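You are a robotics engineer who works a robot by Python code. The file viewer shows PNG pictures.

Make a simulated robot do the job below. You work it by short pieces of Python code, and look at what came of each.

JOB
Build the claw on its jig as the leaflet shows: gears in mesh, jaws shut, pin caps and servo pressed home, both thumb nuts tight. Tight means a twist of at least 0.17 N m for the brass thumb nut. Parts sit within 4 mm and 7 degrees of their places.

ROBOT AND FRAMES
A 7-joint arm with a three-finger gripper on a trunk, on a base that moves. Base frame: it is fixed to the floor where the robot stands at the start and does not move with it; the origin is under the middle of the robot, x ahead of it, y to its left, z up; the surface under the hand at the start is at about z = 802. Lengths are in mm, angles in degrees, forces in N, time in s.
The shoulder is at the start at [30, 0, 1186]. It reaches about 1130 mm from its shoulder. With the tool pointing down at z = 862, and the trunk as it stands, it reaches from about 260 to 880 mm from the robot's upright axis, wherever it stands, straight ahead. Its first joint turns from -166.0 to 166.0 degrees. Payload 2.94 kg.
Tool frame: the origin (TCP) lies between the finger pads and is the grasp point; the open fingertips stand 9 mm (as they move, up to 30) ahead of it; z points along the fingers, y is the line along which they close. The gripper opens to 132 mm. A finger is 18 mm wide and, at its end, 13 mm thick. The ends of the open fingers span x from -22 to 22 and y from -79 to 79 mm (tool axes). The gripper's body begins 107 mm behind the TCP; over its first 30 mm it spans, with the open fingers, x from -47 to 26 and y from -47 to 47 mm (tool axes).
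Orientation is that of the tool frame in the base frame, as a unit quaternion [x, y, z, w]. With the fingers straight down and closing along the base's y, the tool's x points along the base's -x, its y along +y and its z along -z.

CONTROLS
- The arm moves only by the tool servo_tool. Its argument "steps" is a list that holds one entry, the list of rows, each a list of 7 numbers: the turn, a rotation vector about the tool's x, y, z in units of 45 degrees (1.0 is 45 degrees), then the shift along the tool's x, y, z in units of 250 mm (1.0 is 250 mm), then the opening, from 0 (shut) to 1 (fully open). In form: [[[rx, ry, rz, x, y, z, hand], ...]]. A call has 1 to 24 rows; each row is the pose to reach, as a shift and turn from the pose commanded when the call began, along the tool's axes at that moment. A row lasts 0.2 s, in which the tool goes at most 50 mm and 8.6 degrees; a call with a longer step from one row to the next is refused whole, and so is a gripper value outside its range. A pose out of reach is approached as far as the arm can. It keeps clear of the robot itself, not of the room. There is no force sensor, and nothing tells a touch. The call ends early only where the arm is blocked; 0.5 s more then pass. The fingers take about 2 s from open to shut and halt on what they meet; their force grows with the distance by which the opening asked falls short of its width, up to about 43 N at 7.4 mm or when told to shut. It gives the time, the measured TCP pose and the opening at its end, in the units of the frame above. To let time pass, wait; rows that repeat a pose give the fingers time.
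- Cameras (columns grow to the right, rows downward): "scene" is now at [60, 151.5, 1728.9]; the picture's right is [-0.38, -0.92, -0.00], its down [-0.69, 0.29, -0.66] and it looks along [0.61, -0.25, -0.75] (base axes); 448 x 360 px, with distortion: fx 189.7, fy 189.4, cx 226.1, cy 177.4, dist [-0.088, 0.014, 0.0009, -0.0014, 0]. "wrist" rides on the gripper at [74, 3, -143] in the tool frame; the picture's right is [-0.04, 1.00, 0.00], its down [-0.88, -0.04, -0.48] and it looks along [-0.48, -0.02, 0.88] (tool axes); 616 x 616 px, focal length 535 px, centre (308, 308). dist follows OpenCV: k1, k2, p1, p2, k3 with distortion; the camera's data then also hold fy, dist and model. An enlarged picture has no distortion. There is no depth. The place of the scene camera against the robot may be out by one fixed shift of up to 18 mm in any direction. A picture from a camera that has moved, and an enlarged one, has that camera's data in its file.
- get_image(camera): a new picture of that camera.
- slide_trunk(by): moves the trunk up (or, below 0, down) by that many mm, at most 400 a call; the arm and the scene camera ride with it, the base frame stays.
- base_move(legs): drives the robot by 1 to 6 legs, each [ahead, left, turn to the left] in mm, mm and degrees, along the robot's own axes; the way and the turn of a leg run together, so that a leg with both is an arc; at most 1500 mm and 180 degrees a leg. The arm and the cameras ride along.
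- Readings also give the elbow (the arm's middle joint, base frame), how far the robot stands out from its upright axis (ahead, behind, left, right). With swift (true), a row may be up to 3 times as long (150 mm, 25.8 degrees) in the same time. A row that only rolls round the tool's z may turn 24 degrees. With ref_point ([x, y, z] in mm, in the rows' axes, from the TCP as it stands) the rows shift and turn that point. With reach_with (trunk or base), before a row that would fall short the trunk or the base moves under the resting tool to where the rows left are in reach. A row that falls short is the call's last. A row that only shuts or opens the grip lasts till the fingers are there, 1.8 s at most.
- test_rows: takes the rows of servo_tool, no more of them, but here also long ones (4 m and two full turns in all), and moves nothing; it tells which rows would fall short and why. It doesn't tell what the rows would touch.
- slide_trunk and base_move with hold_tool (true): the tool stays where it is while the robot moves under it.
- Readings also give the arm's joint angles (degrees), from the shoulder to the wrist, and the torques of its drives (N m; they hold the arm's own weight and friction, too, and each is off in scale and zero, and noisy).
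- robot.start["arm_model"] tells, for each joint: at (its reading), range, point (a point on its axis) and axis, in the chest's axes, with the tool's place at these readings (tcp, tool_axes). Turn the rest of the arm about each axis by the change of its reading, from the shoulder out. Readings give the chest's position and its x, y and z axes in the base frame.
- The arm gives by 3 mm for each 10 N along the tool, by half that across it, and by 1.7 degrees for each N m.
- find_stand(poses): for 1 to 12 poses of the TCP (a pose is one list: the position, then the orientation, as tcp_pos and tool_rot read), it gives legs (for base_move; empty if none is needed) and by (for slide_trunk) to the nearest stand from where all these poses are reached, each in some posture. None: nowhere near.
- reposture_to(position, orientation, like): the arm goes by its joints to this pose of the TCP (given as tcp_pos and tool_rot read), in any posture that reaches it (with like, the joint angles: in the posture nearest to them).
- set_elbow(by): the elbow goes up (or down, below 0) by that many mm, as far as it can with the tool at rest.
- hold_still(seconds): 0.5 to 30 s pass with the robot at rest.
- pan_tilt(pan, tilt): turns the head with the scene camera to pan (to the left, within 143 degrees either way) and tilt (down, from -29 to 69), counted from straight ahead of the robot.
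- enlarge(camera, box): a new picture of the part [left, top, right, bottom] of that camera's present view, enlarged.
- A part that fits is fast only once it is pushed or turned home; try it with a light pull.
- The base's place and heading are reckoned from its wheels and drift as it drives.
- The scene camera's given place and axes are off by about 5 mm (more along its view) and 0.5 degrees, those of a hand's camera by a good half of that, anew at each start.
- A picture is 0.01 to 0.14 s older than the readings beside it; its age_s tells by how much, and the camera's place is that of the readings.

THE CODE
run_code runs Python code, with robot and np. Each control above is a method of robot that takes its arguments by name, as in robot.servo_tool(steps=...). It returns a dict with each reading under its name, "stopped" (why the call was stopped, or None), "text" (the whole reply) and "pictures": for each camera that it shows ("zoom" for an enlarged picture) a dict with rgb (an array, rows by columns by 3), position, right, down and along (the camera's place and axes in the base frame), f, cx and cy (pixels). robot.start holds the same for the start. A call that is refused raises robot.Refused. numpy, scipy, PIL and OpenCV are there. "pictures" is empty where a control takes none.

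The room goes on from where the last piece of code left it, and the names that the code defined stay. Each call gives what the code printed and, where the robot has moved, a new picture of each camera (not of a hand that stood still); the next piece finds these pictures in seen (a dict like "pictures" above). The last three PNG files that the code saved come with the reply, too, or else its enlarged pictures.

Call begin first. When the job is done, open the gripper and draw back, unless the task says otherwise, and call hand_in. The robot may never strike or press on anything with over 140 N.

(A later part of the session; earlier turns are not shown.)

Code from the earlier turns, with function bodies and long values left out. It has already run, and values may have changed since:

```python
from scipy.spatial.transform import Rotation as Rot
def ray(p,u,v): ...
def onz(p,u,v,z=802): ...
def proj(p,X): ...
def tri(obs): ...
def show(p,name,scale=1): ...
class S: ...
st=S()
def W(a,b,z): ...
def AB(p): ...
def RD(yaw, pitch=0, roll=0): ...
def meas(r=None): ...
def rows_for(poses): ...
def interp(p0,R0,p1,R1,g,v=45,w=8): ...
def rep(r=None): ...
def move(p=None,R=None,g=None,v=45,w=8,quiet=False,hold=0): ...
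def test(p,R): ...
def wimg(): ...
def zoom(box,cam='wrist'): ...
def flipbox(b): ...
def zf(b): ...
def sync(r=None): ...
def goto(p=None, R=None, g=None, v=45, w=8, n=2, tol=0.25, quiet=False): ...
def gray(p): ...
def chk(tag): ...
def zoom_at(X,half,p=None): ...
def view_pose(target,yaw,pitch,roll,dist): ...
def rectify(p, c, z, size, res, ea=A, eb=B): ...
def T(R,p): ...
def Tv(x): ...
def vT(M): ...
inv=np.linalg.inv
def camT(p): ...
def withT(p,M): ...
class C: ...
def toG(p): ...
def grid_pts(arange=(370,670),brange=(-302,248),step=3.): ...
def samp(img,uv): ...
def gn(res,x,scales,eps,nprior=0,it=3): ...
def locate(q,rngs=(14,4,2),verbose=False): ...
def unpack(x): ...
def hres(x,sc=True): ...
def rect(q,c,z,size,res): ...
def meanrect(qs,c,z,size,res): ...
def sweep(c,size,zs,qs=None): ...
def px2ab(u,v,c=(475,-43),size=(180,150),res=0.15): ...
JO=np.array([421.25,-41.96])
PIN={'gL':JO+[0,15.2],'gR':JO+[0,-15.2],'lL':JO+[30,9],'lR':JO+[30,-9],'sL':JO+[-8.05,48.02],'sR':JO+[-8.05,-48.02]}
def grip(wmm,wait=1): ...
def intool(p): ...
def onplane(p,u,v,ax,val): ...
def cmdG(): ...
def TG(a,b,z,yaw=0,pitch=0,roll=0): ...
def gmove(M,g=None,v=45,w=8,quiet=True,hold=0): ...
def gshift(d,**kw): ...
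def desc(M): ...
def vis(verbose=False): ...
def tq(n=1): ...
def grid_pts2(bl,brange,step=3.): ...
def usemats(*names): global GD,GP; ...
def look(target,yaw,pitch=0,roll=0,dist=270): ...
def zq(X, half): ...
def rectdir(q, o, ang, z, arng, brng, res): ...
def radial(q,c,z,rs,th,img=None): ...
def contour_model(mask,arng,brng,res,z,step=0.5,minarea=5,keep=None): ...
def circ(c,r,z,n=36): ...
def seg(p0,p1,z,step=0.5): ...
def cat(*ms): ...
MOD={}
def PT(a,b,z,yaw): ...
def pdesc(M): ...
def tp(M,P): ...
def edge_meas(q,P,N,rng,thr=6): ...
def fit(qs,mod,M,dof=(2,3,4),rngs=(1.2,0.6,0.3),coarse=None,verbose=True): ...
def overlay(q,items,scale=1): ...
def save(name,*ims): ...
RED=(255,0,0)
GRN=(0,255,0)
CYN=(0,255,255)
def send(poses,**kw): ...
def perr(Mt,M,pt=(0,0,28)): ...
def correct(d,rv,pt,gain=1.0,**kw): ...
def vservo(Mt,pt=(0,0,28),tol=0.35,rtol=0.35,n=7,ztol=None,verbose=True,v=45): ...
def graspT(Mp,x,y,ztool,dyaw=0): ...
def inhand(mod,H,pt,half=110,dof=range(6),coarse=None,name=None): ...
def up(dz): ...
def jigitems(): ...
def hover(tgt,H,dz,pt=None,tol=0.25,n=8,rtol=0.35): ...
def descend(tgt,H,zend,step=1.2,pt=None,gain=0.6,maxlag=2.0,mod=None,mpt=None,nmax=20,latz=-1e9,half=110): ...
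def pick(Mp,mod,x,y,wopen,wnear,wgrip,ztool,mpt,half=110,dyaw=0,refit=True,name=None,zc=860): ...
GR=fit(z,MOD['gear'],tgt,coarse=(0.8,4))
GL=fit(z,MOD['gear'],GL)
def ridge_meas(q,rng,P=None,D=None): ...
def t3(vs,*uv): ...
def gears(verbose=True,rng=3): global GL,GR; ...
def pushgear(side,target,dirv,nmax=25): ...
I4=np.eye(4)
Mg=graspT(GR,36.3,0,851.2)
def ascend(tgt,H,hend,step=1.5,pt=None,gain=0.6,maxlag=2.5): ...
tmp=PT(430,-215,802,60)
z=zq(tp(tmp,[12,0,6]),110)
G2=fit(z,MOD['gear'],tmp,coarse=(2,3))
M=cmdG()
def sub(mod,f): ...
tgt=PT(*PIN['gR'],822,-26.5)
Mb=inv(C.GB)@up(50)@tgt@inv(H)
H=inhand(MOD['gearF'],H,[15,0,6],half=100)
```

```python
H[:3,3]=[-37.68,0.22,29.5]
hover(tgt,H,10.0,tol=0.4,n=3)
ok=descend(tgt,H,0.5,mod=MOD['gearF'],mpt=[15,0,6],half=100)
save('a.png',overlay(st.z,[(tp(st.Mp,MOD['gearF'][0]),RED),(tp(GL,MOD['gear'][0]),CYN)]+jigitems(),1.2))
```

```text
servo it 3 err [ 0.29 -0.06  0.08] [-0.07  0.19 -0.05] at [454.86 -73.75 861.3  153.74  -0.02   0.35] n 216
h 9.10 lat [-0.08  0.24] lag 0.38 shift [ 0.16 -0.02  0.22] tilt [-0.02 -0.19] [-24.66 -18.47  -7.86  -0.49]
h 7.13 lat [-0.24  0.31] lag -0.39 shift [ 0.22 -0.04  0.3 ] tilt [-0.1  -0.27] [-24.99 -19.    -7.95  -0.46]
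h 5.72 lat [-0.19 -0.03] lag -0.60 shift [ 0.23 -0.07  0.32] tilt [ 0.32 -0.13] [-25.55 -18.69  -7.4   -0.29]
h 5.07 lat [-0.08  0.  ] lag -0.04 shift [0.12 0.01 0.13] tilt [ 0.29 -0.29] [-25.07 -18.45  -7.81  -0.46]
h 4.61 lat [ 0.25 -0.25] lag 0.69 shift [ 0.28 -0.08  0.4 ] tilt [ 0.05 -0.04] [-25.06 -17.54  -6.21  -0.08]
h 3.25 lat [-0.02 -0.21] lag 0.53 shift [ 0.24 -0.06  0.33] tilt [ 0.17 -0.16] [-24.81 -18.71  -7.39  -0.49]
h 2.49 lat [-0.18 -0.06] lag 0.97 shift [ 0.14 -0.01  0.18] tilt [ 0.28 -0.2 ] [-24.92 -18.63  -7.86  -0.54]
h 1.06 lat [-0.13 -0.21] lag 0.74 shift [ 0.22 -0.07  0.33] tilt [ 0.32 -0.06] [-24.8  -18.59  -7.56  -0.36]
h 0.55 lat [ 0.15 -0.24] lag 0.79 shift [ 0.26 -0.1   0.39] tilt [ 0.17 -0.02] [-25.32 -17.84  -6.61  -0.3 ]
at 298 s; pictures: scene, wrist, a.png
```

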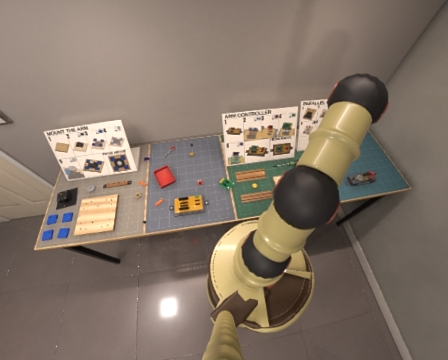

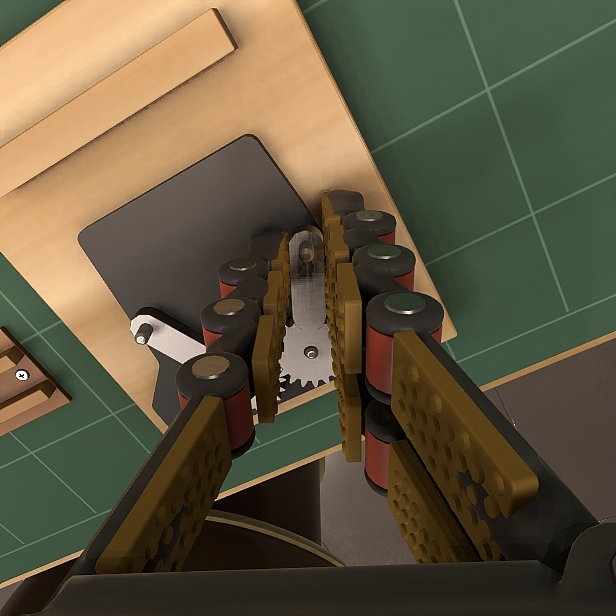

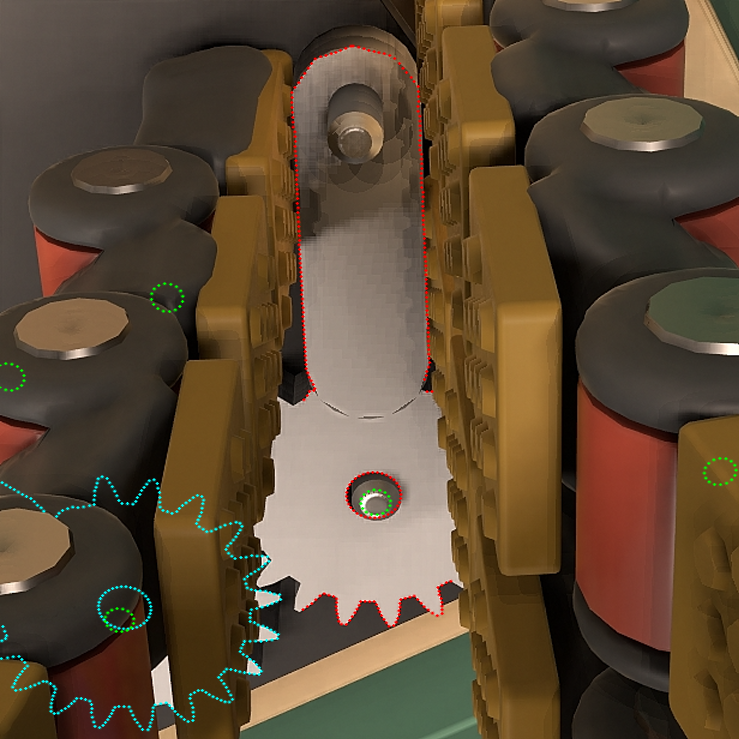

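```python
print(grip(16,1));gshift([0,0,12],v=4);gshift([0,0,45],v=15);grip(70,0)
M=cmdG();gmove(TG(450,-50,910,-100));gmove(TG(440,-42,910,0))
look([*(JO+[15,0]),826],0,-15,0,250);GR=tgt.copy();gears()
fit(st.z,MOD['gear'],GL,dof=range(6));fit(st.z,MOD['gear'],GR,dof=range(6))
save('a.png',overlay(st.z,[(tp(GL,MOD['gear'][0]),RED),(tp(GR,MOD['gear'][0]),CYN)]),zq([*JO,828],50)['rgb'])
```

```text
16.2
loc n 301 rms 0.07 d [ 0.01 -0.06  0.02  1.13  0.51 -1.08]
L [421.14 -26.97  25.55] R [421.35 -56.95 -26.54]
fit [421.02 -27.04 822.5   25.53   0.22   0.4 ] inl 387/478
fit [421.22 -56.86 822.66 -26.54   0.25  -0.37] inl 387/478
at 310 s; pictures: scene, wrist, a.png
```

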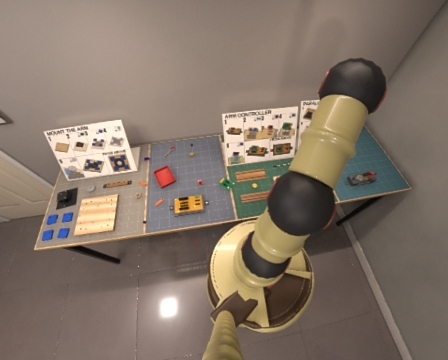

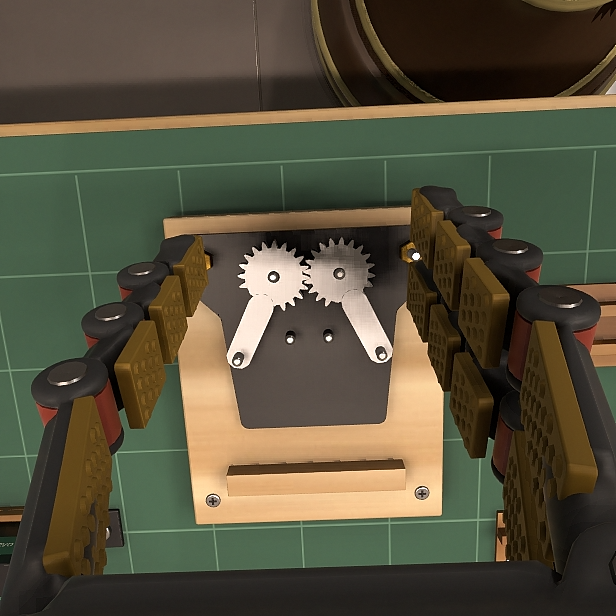

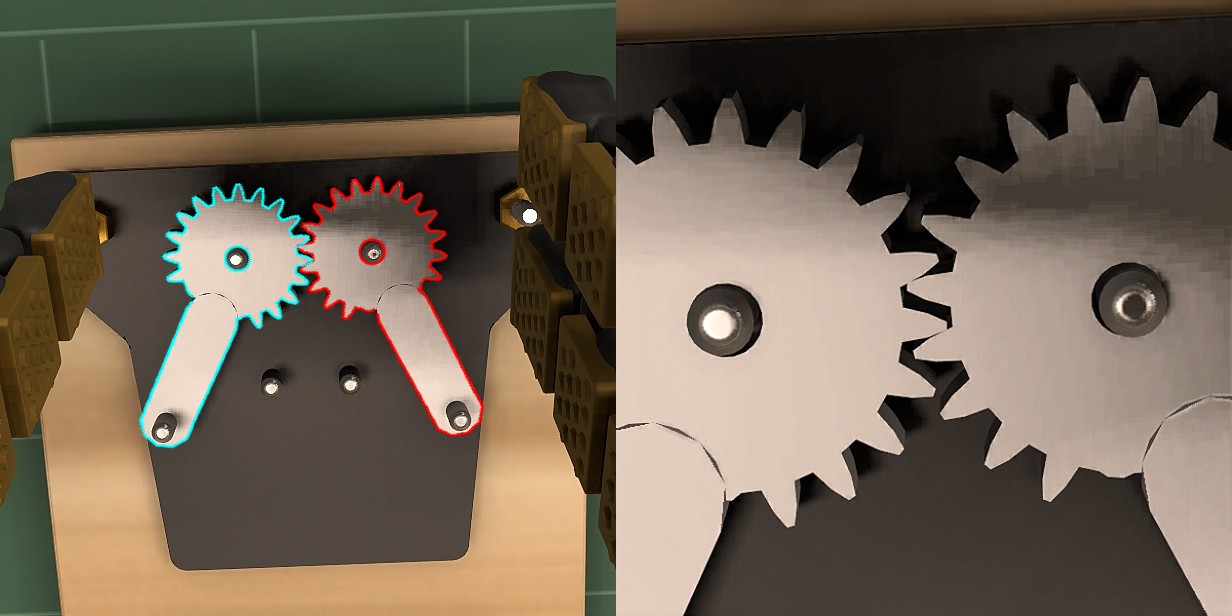

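```python
gshift([0,0,30]);gmove(TG(480,300,940,10));usemats('blue','grey')
lv=[];cv_=[]
for yaw,pitch in [(100,0),(40,-24),(-40,0)]:
    look([505,665,805],yaw,pitch,0,270);lv.append(zq([510,658,808],70))
q=st.q
save('a.png',*[g['rgb'] for g in lv])
```

```text
loc n 550 rms 0.15 d [-0.02 -0.02  0.01  0.36  0.59 -0.22]
loc n 379 rms 0.12 d [-0.02 -0.16  0.05  0.07  0.85 -0.28]
loc n 534 rms 0.10 d [-0.02 -0.12  0.07  0.35 -1.06 -0.22]
at 324 s; pictures: scene, wrist, a.png
```

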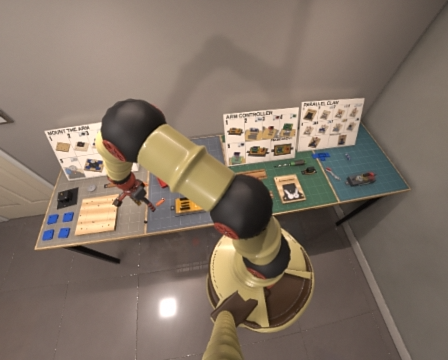

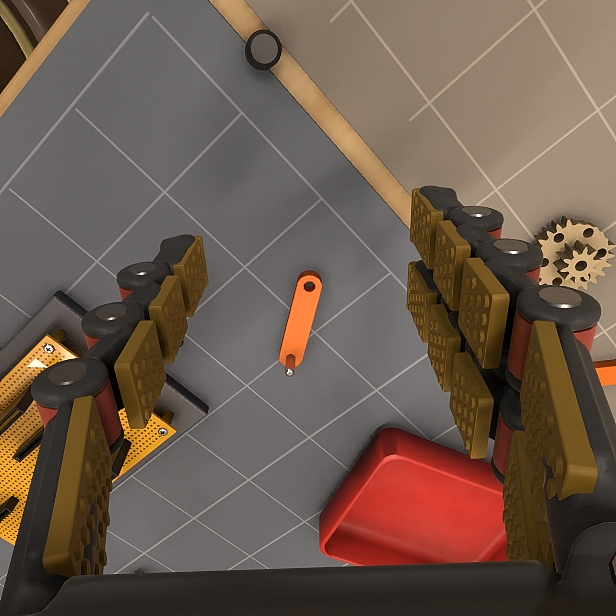

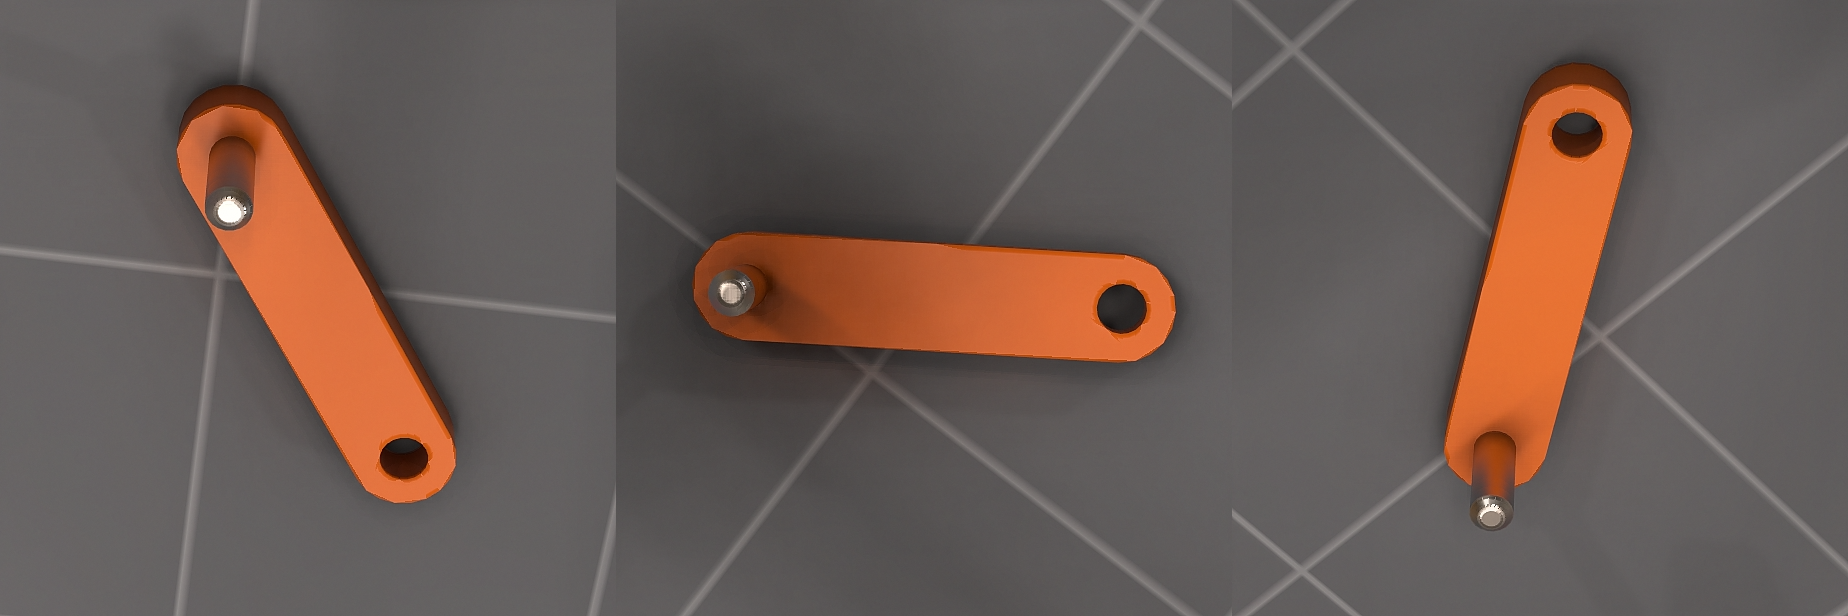

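```python
h=t3(lv,(404,457.5),(1122.5,309),(1577.5,134));pn=t3(lv,(229.5,212),(730,292.5),(1491,517))
d=(pn-h)[:2];la=np.degrees(np.arctan2(d[1],d[0]));print(np.linalg.norm(d),la)
iml=rectdir(lv[1],h,la,807.8,(-10,52),(-10,10),0.05)
mask=(iml[...,0].astype(int)-iml[...,2]>45)
print('width',mask[300:900].sum(1).mean()*0.05)
mask[100:320,140:260]|=True
MOD['link']=cat(contour_model(mask,(-10,52),(-10,10),0.05,5.8,keep=lambda p:np.hypot(*p)>4.5 and not(p[0]>44 and abs(p[1])<3.2)),circ((0,0),2.78,5.8))
L1=fit(lv,MOD['link'],PT(h[0],h[1],802,la),dof=range(6));L1=fit(lv,MOD['link'],PT(h[0],h[1],802,la))
save('a.png',iml[::2,::2],*[overlay(g,[(tp(L1,MOD['link'][0]),GRN)]) for g in lv])
cv_=[]
for yaw,pitch in [(-40,0),(50,0),(120,0)]:
    look([410,730,808],yaw,pitch,0,260);cv_.append(zq([408,731,808],40))
save('b.png',*[g['rgb'] for g in cv_])
```

```text
[496.66 675.84 807.69] [0.04, 0.04, 0.04]
[520.18 640.99 821.74] [0.04, 0.08, 0.06]
42.04418015542895 -55.97746472769816
width 12.243083333333335
fit [496.27 675.52 802.13 -55.91   4.25   2.79] inl 612/777
fit [496.68 675.78 802.   -55.97   0.     0.  ] inl 360/777
loc n 424 rms 0.09 d [-0.01  0.1   0.08 -0.5  -0.8   0.98]
loc n 471 rms 0.06 d [-0.08  0.01 -0.04 -1.33 -0.91 -0.53]
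loc n 424 rms 0.11 d [ 0.05 -0.11  0.1  -0.67 -0.49 -0.54]
at 333 s; pictures: scene, wrist, b.png
```

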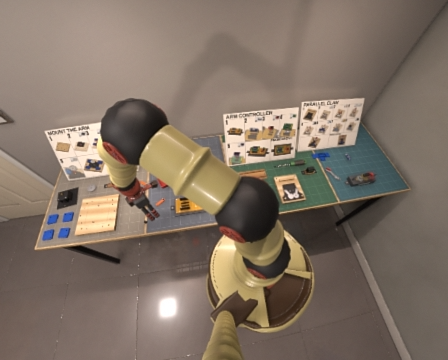

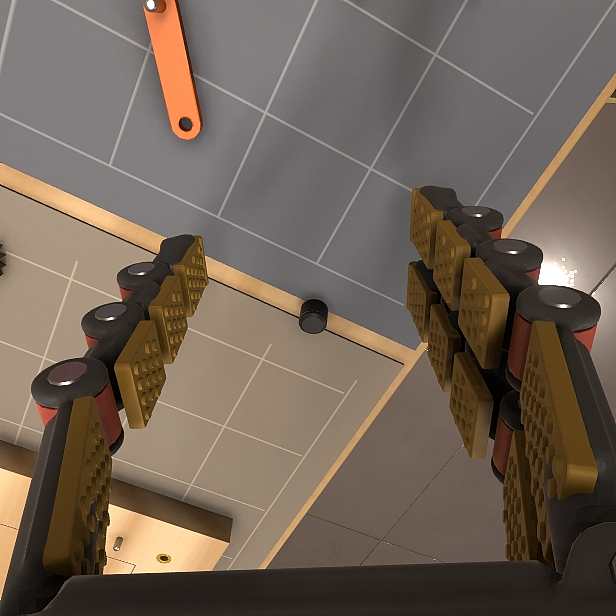

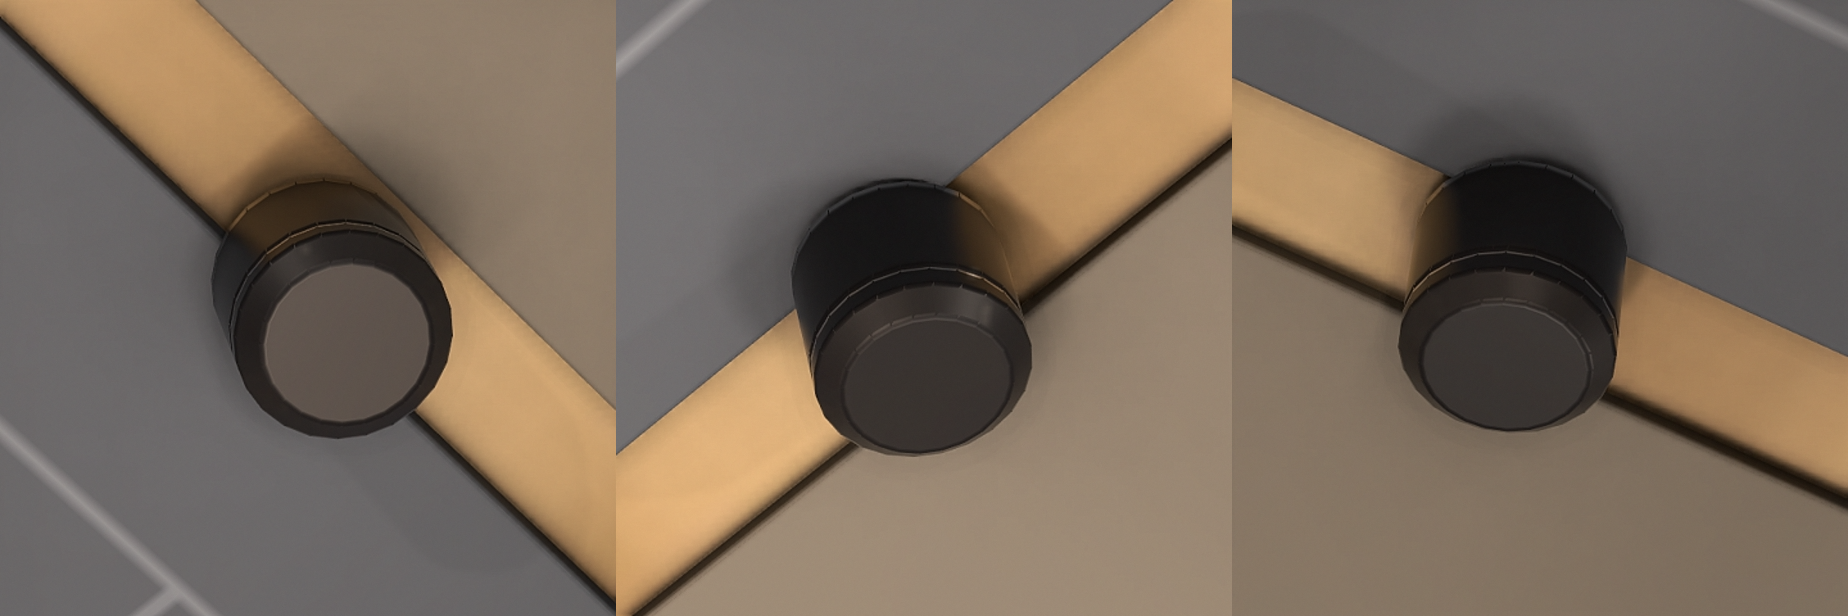

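```python
ct=t3(cv_,(347,342),(928,384),(1507,365));print('cap top r',(430-264)/2/cv_[0]['f']*((ct-cv_[0]['position'])@cv_[0]['along']),(452-234)/2/cv_[0]['f']*((ct-cv_[0]['position'])@cv_[0]['along']))
CAP1=ct.copy()
endm=sub(MOD['gear'],lambda p:p[0]>43.5)
mir=(np.array([42,0,0])+endm[0]*[-1,1,1],endm[1]*[-1,1,1])
MOD['link']=cat(seg((-1,-5.8),(43,-5.8),5.8),seg((43,5.8),(-1,5.8),5.8),endm,mir,circ((0,0),2.78,5.7),circ((42.05,0),1.45,19.75,24))
L1=fit(lv,MOD['link'],PT(h[0],h[1],802,la),dof=range(6));L1=fit(lv,MOD['link'],PT(h[0],h[1],802,la))
save('a.png',*[overlay(g,[(tp(L1,MOD['link'][0]),GRN)]) for g in lv])
```

```text
[409.32 732.89 813.  ] [0.02, 0.05, 0.06]
cap top r 5.046330583397118 6.627108838437179
fit [496.85 675.91 802.2  -55.64  -2.07  -1.23] inl 362/888
fit [496.61 675.78 802.   -55.89   0.     0.  ] inl 214/888
at 333 s; pictures: a.png
```

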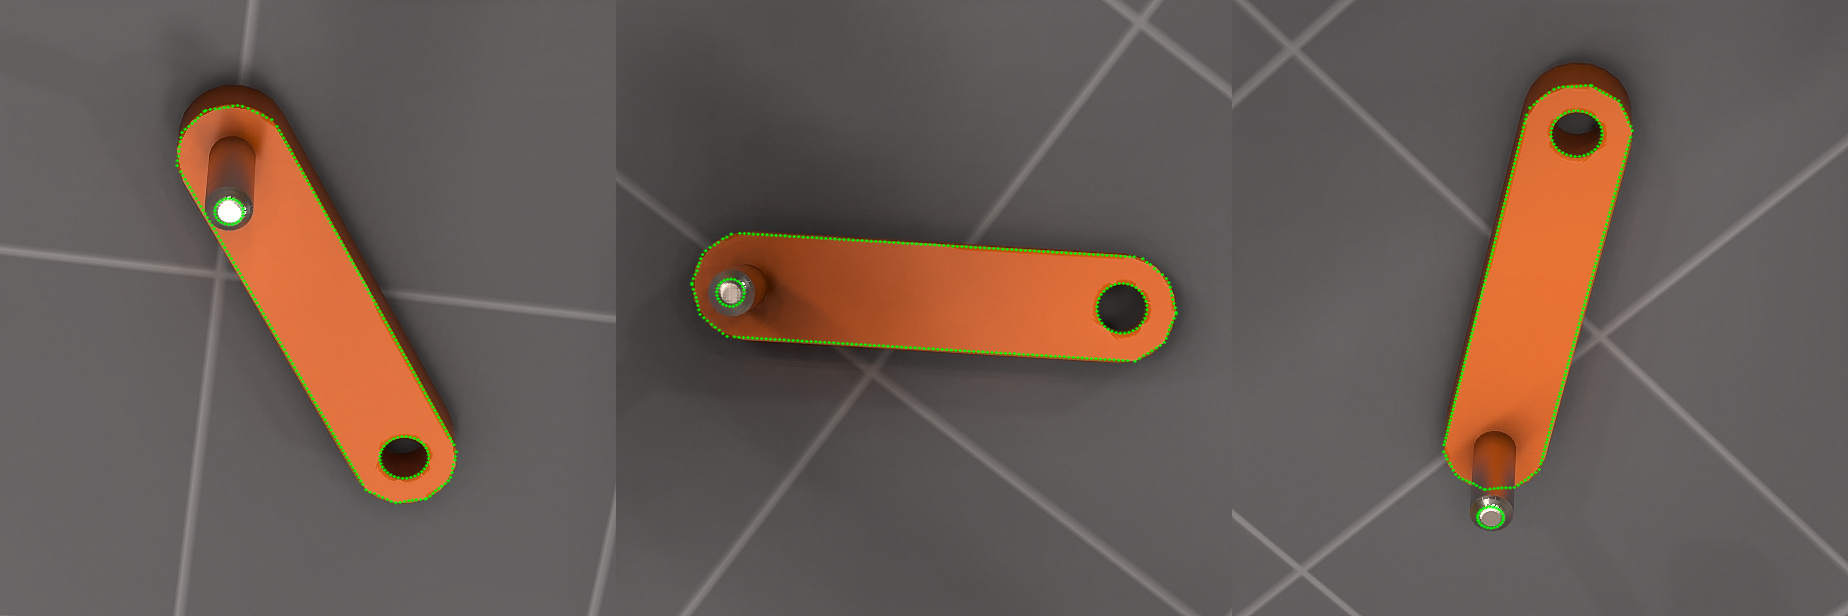

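```python
e2=(endm[0]*[1,1.025,0]+[0,0,5.6],endm[1]);m2=(np.array([42,0,0])+e2[0]*[-1,1,1],e2[1]*[-1,1,1])
MOD['link']=cat(seg((-1,-6),(43,-6),5.55),seg((43,6),(-1,6),5.55),e2,m2,circ((0,0),2.78,5.6),circ((42.05,0),1.45,19.75,24))
L1=fit(lv,MOD['link'],L1)
gshift([0,0,15]);M=cmdG();gmove(TG(480,690,900,30));gmove(graspT(L1,36,0,900))
H=pick(L1,MOD['link'],36,0,22,13.5,7.5,831.3,[20,0,6],half=95,name='a.png')
H0=H.copy()
gshift([0,0,10],v=5);gshift([0,0,80],v=25)
H=inhand(MOD['link'],H,[20,0,6],half=95,dof=(2,3,4))
gmove(TG(480,350,930,-40),v=35);gmove(TG(470,60,920,-30),v=35);usemats('green')
tgt=PT(*PIN['lR'],822,-26.5)
gmove(up(40)@tgt@inv(H),v=30)
hover(tgt,H,22,tol=1.0,n=3);gears()
H=inhand(MOD['link'],H,[20,0,6],half=95,dof=(2,3,4))
hover(tgt,H,10.3,tol=0.4,n=5)
H=inhand(MOD['link'],H,[15,0,6],half=120,dof=(2,3,4))
save('b.png',overlay(st.z,[(tp(st.Mp,MOD['link'][0]),CYN)]+jigitems(),1.4))
```

```text
fit [496.67 675.84 802.   -55.84   0.     0.  ] inl 572/888
servo it 2 err [-0.   -0.42 -0.23] [-0.15  0.1  -0.04] at [516.59 646.22 860.23 -55.8    0.1    0.15] n 356
fit [496.67 675.73 802.   -55.84   0.     0.  ] inl 214/296
servo it 1 err [ 0.22  0.2  -0.05] [-0.13  0.08 -0.04] at [516.37 645.51 834.55 -55.8    0.08   0.13] n 275
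down [516.87 645.03 831.88 -55.79   0.07   0.13]
grip 13.6 12.0
fit [495.83 676.02 802.   -55.65   0.     0.  ] inl 192/296
in hand [ 37.25   0.11  29.79 179.85  -0.09  -0.04]
fit [494.9  676.38 891.34 -55.65   0.     0.04] inl 196/296
in hand [ 37.25   0.11  29.79 179.88  -0.09  -0.04]
servo it 3 err [-0.12  0.3   0.21] [ 0.15 -0.02  0.06] at [484.58 -67.96 873.67 -26.68   0.05  -0.23] n 302
L [421.12 -26.98  25.55] R [421.34 -56.95 -26.55]
fit [451.43 -51.33 843.79 -26.5    0.02   0.15] inl 182/296
in hand [ 37.17   0.07  29.79 179.82  -0.09  -0.04]
servo it 3 err [-0.02 -0.38  0.63] [ 0.14 -0.02  0.  ] at [484.42 -67.22 861.55 -26.68   0.04  -0.22] n 275
fit [451.27 -50.58 831.67 -26.54   0.02   0.14] inl 180/296
in hand [ 37.17   0.08  29.79 179.86  -0.09  -0.04]
at 361 s; pictures: scene, wrist, a.png, b.png
```

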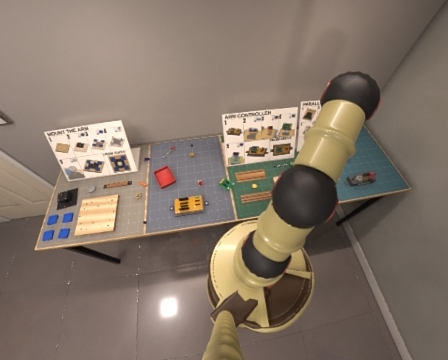

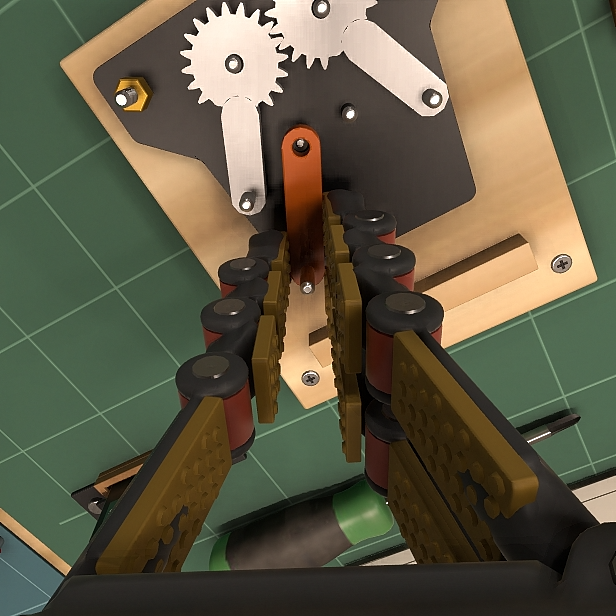

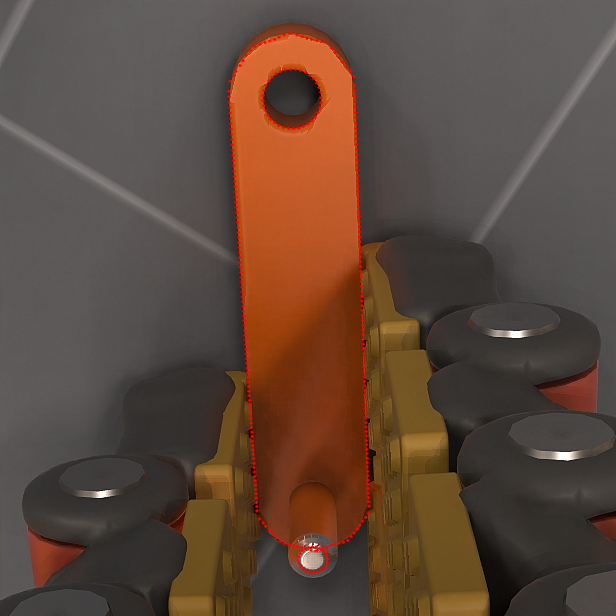

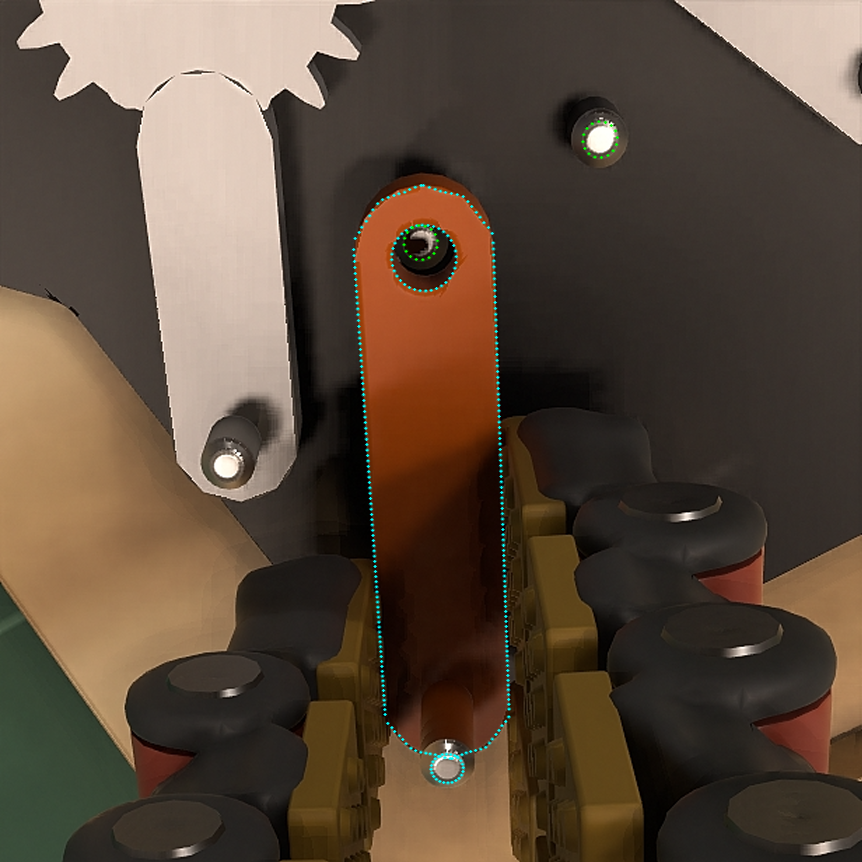

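```python
def descend(tgt,H,zend,step=1.2,pt=None,gain=0.6,maxlag=2.2,mod=None,mpt=None,nmax=20,latz=-1e9,half=110,dof=range(6),maxshift=1.0):
    pt0=np.array([0,0,0.]) if pt is None else np.array(pt,float); ptt=tp(H,pt0)
    M=vis();lag0=tp(M,ptt)[2]-tp(cmdG(),ptt)[2]
    for i in range(nmax):
        d,rv=perr(tgt@inv(H),M,ptt);h=-d[2]
        if h<zend+0.3: break
        gg=gain if h>latz else 0
        correct(np.r_[d[:2]*gg,-min(step,h-zend)],rv*0,ptt,hold=1)
        M=vis();d,rv=perr(tgt@inv(H),M,ptt);lag=tp(M,ptt)[2]-tp(cmdG(),ptt)[2]-lag0
        s=''
        if mod is not None:
            Mp=M@H;z=zq(tp(Mp,mpt),half);Mp2=fit(z,mod,Mp,dof=dof,verbose=False);st.z=z;st.Mp=Mp2
            sh=tp(Mp2,pt0)-tp(Mp,pt0);s='shift %s ang %s'%(sh,pdesc(Mp2)[3:])
        print('h %.2f lat %s lag %.2f'%(-d[2],d[:2],lag),s,tq()[[1,2,3,5]])
        if lag>maxlag or (mod is not None and np.linalg.norm(sh)>maxshift): print('resistance');return False
    return True
ok=descend(tgt,H,0.3,mod=MOD['link'],mpt=[15,0,6],half=120,dof=(2,3,4))
save('a.png',overlay(st.z,[(tp(st.Mp,MOD['link'][0]),CYN)]+jigitems()))
if ok:
    print(grip(17,1));gshift([0,0,20],v=4);gshift([0,0,25],v=15)
    vis();gears();z=zq(tp(tgt,[20,0,6]),100);LR=fit(z,MOD['link'],tgt,coarse=(0.8,4))
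    save('b.png',overlay(z,[(tp(LR,MOD['link'][0]),CYN)]+jigitems()))
    print(np.linalg.norm(tp(LR,[42.05,0,0])-tp(GR,[42.1,0,0])))
```

```text
h 8.17 lat [-0.94 -0.64] lag -0.29 shift [ 0.01 -0.02  0.  ] ang [-26.52   0.02   0.15] [-26.18 -18.59  -7.49  -0.4 ]
h 6.71 lat [-0.16  0.29] lag -0.55 shift [-0.   -0.01  0.  ] ang [-26.51   0.03   0.15] [-26.01 -19.05  -7.62  -0.41]
h 6.80 lat [-0.13  0.31] lag 0.74 shift [-0.   -0.01  0.  ] ang [-26.5    0.02   0.15] [-25.78 -18.67  -7.87  -0.3 ]
h 5.07 lat [0.26 0.24] lag 0.21 shift [-0.01 -0.01  0.  ] ang [-26.54  -0.     0.13] [-25.83 -18.83  -7.6   -0.25]
h 3.52 lat [ 0.24 -0.14] lag -0.15 shift [-0.02 -0.   -0.  ] ang [-26.51  -0.06   0.22] [-24.58 -17.81  -6.44   0.23]
h 2.76 lat [ 0.23 -0.14] lag 0.30 shift [-0.02 -0.    0.  ] ang [-26.5    0.04   0.13] [-25.02 -18.51  -7.08  -0.21]
h 0.98 lat [ 0.1  -0.05] lag -0.29 shift [-0.   -0.02  0.  ] ang [-26.49   0.04   0.13] [-26.09 -19.02  -7.64  -0.38]
h 1.16 lat [0.02 0.02] lag 0.58 shift [ 0.   -0.01  0.  ] ang [-26.53   0.02   0.15] [-26.05 -18.93  -7.84  -0.33]
h 0.36 lat [-0.29  0.26] lag 0.63 shift [-0.04  0.01  0.  ] ang [-26.51   0.04   0.14] [-26.28 -18.86  -7.34  -0.41]
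17.1
L [421.13 -26.98  25.53] R [421.35 -56.95 -26.55]
fit [451.49 -51.25 822.   -26.47   0.     0.  ] inl 221/296
30.67177890679793
at 369 s; pictures: scene, wrist, a.png, b.png
```

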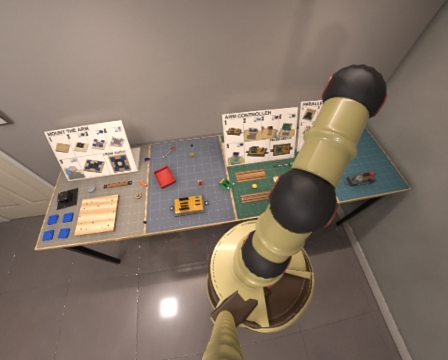

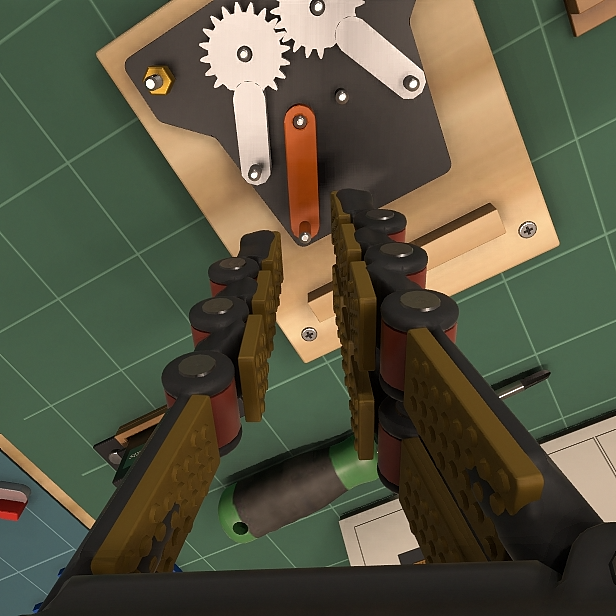

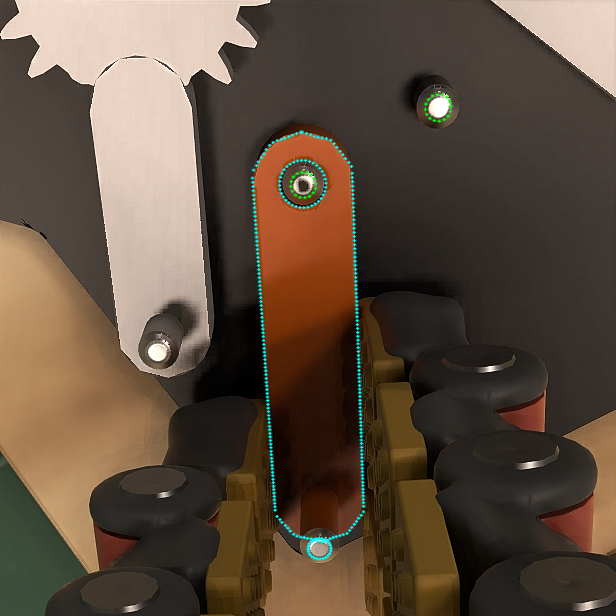

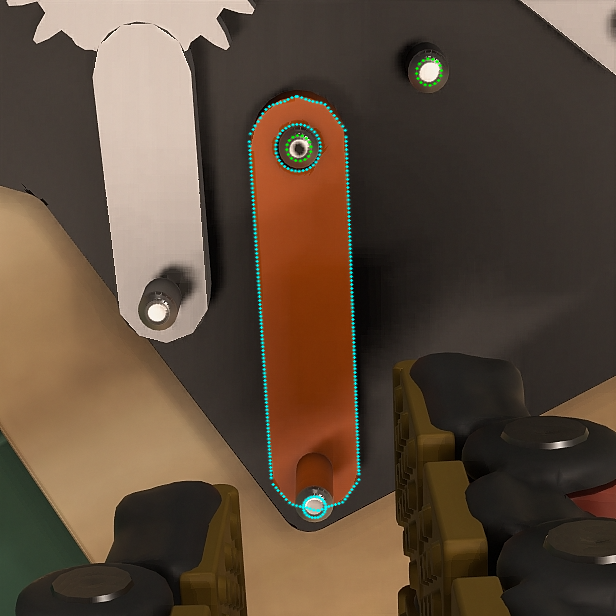

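```python
gshift([0,0,30]);grip(22,0);gmove(TG(480,300,940,20));usemats('blue','grey')
L2=PT(650,772,802,-126)
gmove(graspT(L2,36,0,900,180));vis(True)
z=zq(tp(L2,[20,0,6]),90);L2=fit(z,MOD['link'],L2,coarse=(5,5))
save('a.png',overlay(z,[(tp(L2,MOD['link'][0]),CYN)]))
```

```text
loc n 389 rms 0.13 d [-0.06 -0.15  0.07  1.28  0.79 -1.43]
fit [ 652.07  771.29  802.   -124.69    0.      0.  ] inl 237/296
at 377 s; pictures: scene, wrist, a.png
```

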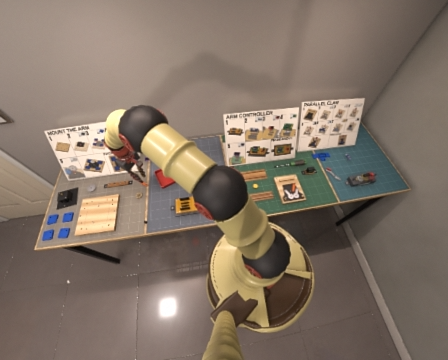

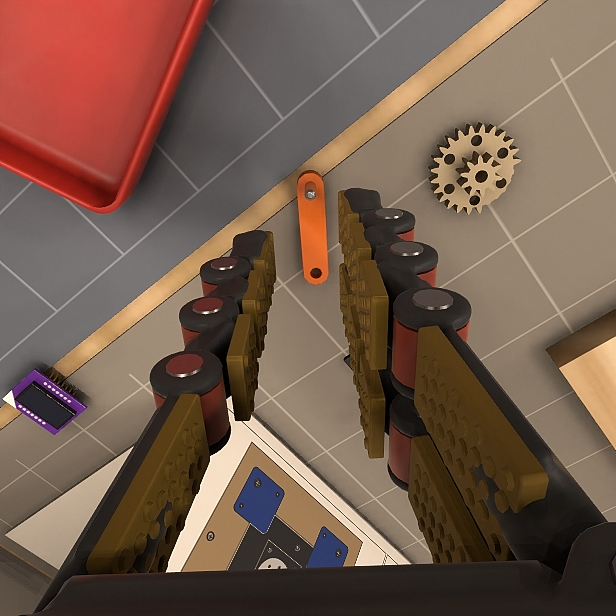

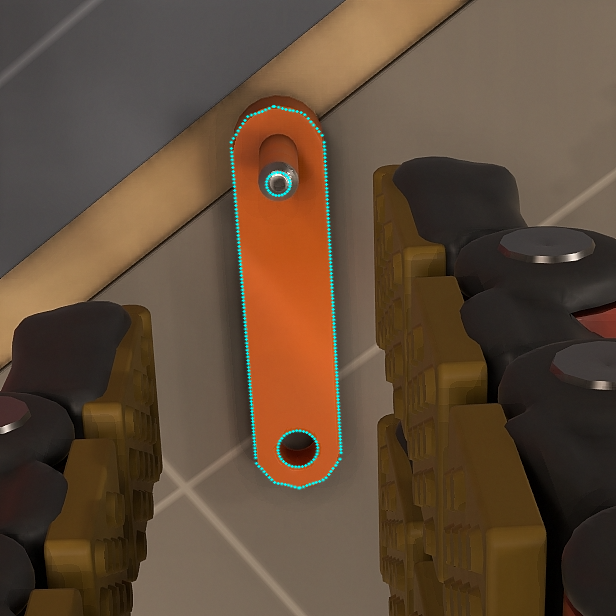

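```python
H=pick(L2,MOD['link'],36.3,0,22,13.5,7.5,831.1,[20,0,6],half=95,dyaw=180,name='a.png')
H0=H.copy()
gshift([0,0,10],v=5);gshift([0,0,90],v=25)
H=inhand(MOD['link'],H,[20,0,6],half=95,dof=(2,3,4))
gmove(TG(500,400,935,-30),v=35);gmove(TG(480,80,925,-110),v=35);usemats('green')
tgt=PT(*PIN['lL'],822,25.6)
gmove(up(45)@tgt@inv(H),v=30);rep()
hover(tgt,H,24,tol=1.0,n=3)
H=inhand(MOD['link'],H,[20,0,6],half=95,dof=(2,3,4))
hover(tgt,H,10.3,tol=0.4,n=5)
H=inhand(MOD['link'],H,[15,0,6],half=120,dof=(2,3,4))
save('b.png',overlay(st.z,[(tp(st.Mp,MOD['link'][0]),CYN)]+jigitems(),1.4))
```

```text
servo it 2 err [ 0.62 -0.48 -0.47] [-0.06 -0.28  0.13] at [631.17 741.72 860.47  55.19  -0.28   0.06] n 309
fit [ 652.09  771.37  802.   -124.69    0.      0.  ] inl 238/296
servo it 5 err [ 0.39  0.35 -0.72] [-0.12  0.2   0.13] at [631.18 740.94 835.02  55.17   0.2    0.12] n 243
down [631.43 741.23 830.91  55.17   0.16   0.07]
grip 13.3 12.1
fit [ 652.43  771.62  802.   -124.43    0.      0.  ] inl 199/296
in hand [-36.6    0.12  28.06   0.11   0.12  -0.19]
fit [ 652.43  771.39  902.35 -124.47   -0.04   -0.06] inl 207/296
in hand [-36.59   0.1   28.06   0.15   0.12  -0.19]
t 398.2 p [ 413.5 -256.3  894.3] err [ 1.73  1.01 -1.65] rerr [-0.37  0.21 -0.23] w 12.1 q [67.2, 11.7, 41.6, 101.9, 0.1, 24.3, 117.5]
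servo it 1 err [ 0.49 -0.09 -0.14] [-0.01 -0.05 -0.02] at [ 483.69  -17.    874.25 -154.24   -0.02    0.23] n 257
fit [450.81 -32.86 846.14  25.71   0.05  -0.01] inl 180/296
in hand [-36.55   0.11  28.06   0.05   0.12  -0.19]
servo it 5 err [-0.34 -0.28  0.48] [-0.   -0.05 -0.09] at [ 484.47  -16.82  859.93 -154.25   -0.03    0.23] n 232
fit [451.58 -32.66 831.83  25.5    0.05  -0.  ] inl 161/296
in hand [-36.55   0.08  28.06   0.25   0.12  -0.19]
at 403 s; pictures: scene, wrist, a.png, b.png
```

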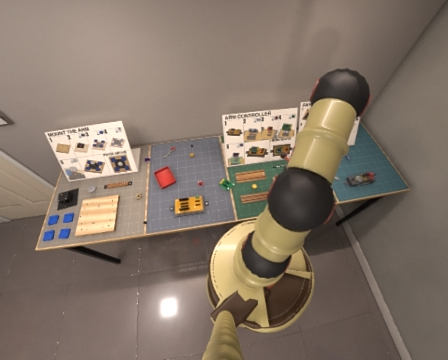

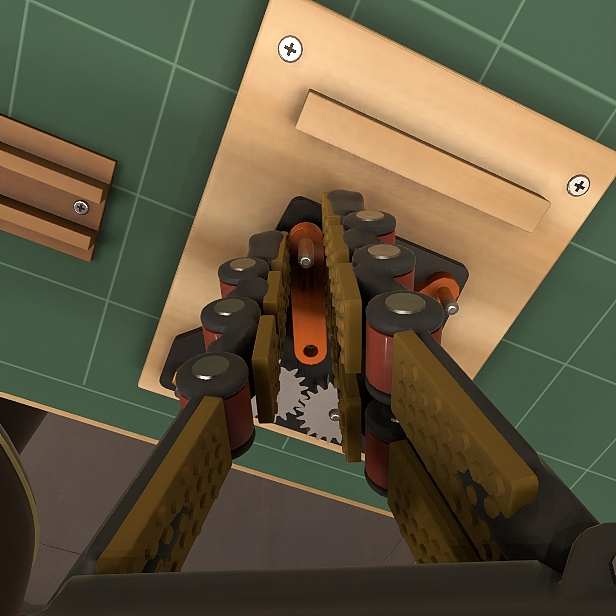

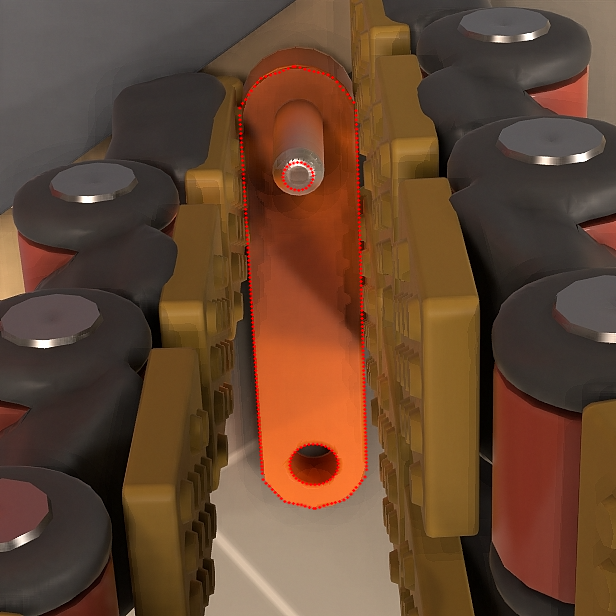

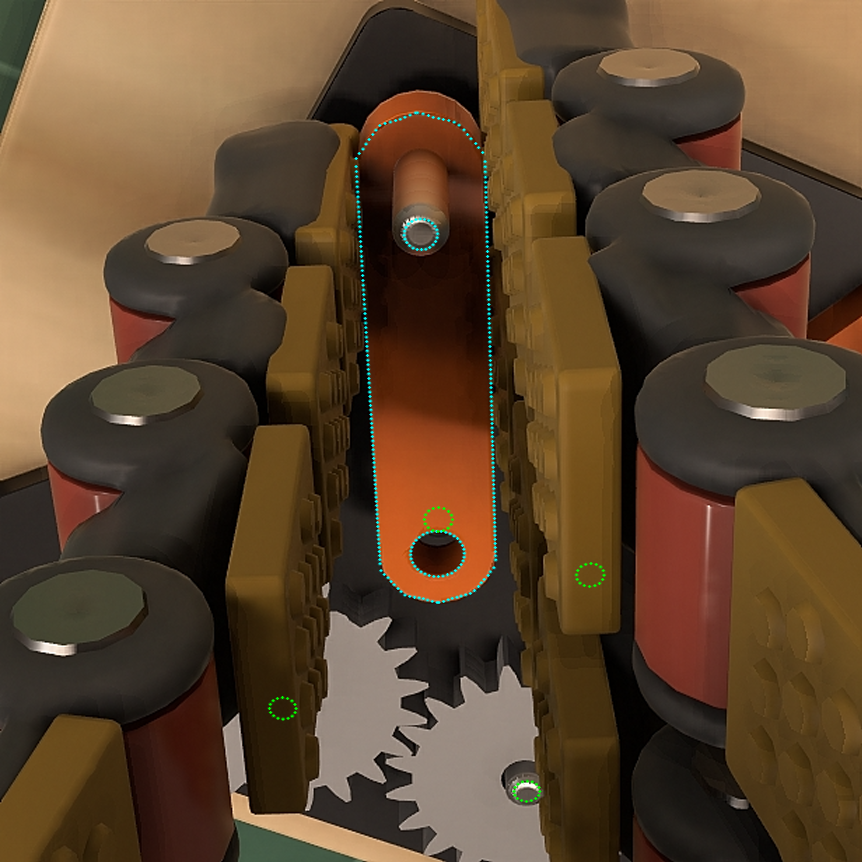

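```python
H4=inhand(MOD['link'],H,[20,0,6],half=90,dof=(2,3,4,5))
ok=descend(tgt,H,0.5,mod=MOD['link'],mpt=[20,0,6],half=95,dof=(2,3,4))
save('a.png',overlay(st.z,[(tp(st.Mp,MOD['link'][0]),CYN)]+jigitems()))
if ok:
    print(grip(16.5,1));gshift([0,0,20],v=4);gshift([0,0,40],v=15);grip(70,0)
    gmove(TG(450,-42,915,-80));look([*(JO+[35,0]),826],0,-15,0,250);gears()
    z=zq([*(JO+[40,0]),828],130);LL=fit(z,MOD['link'],tgt,coarse=(0.8,4));LR=fit(z,MOD['link'],LR)
    save('b.png',overlay(z,[(tp(LL,MOD['link'][0]),CYN),(tp(LR,MOD['link'][0]),CYN)]+jigitems(),1.4))
    print(np.linalg.norm(tp(LL,[42.05,0,0])-tp(GL,[42.1,0,0])),np.linalg.norm(tp(LR,[42.05,0,0])-tp(GR,[42.1,0,0])))
```

```text
fit [451.92 -32.52 832.41  25.63   0.05  -0.  ] inl 186/296
in hand [-36.18   0.11  27.47   0.12   0.12  -0.19]
h 8.50 lat [ 0.25 -0.19] lag -0.12 shift [-0.01 -0.01  0.  ] ang [25.62  0.06 -0.01] [-24.18 -18.58  -7.42  -0.39]
h 7.06 lat [-0.14  0.15] lag -0.36 shift [-0.   -0.01 -0.  ] ang [25.6   0.1  -0.01] [-24.13 -18.29  -7.48  -0.6 ]
h 6.53 lat [0.08 0.24] lag 0.31 shift [-0.01 -0.    0.  ] ang [25.58  0.17  0.01] [-24.25 -18.61  -7.94  -0.82]
h 4.85 lat [ 0.11 -0.05] lag -0.17 shift [-0.   -0.01  0.  ] ang [25.63  0.16  0.05] [-24.29 -18.45  -7.71  -0.72]
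h 4.11 lat [ 0.09 -0.02] lag 0.29 shift [-0.   -0.01  0.  ] ang [25.62  0.16  0.01] [-24.35 -18.99  -7.71  -0.6 ]
h 3.45 lat [0.08 0.07] lag 0.83 shift [-0.01 -0.    0.  ] ang [25.54  0.14 -0.01] [-24.51 -18.98  -7.97  -0.72]
h 1.72 lat [0.06 0.32] lag 0.30 shift [-0.03  0.01  0.  ] ang [25.52  0.13 -0.01] [-24.61 -18.92  -7.48  -0.69]
h 0.66 lat [0.08 0.35] lag 0.44 shift [-0.03  0.    0.  ] ang [25.56  0.11 -0.01] [-24.37 -18.65  -8.26  -0.78]
16.1
loc n 360 rms 0.07 d [ 0.02 -0.12  0.02 -0.9   0.42  0.88]
L [421.12 -27.    25.53] R [421.35 -56.95 -26.56]
fit [451.43 -33.01 822.    25.13   0.     0.  ] inl 199/296
fit [451.48 -51.26 822.   -26.42   0.     0.  ] inl 173/296
31.038658648653914 30.68799681457573
at 419 s; pictures: scene, wrist, a.png, b.png
```

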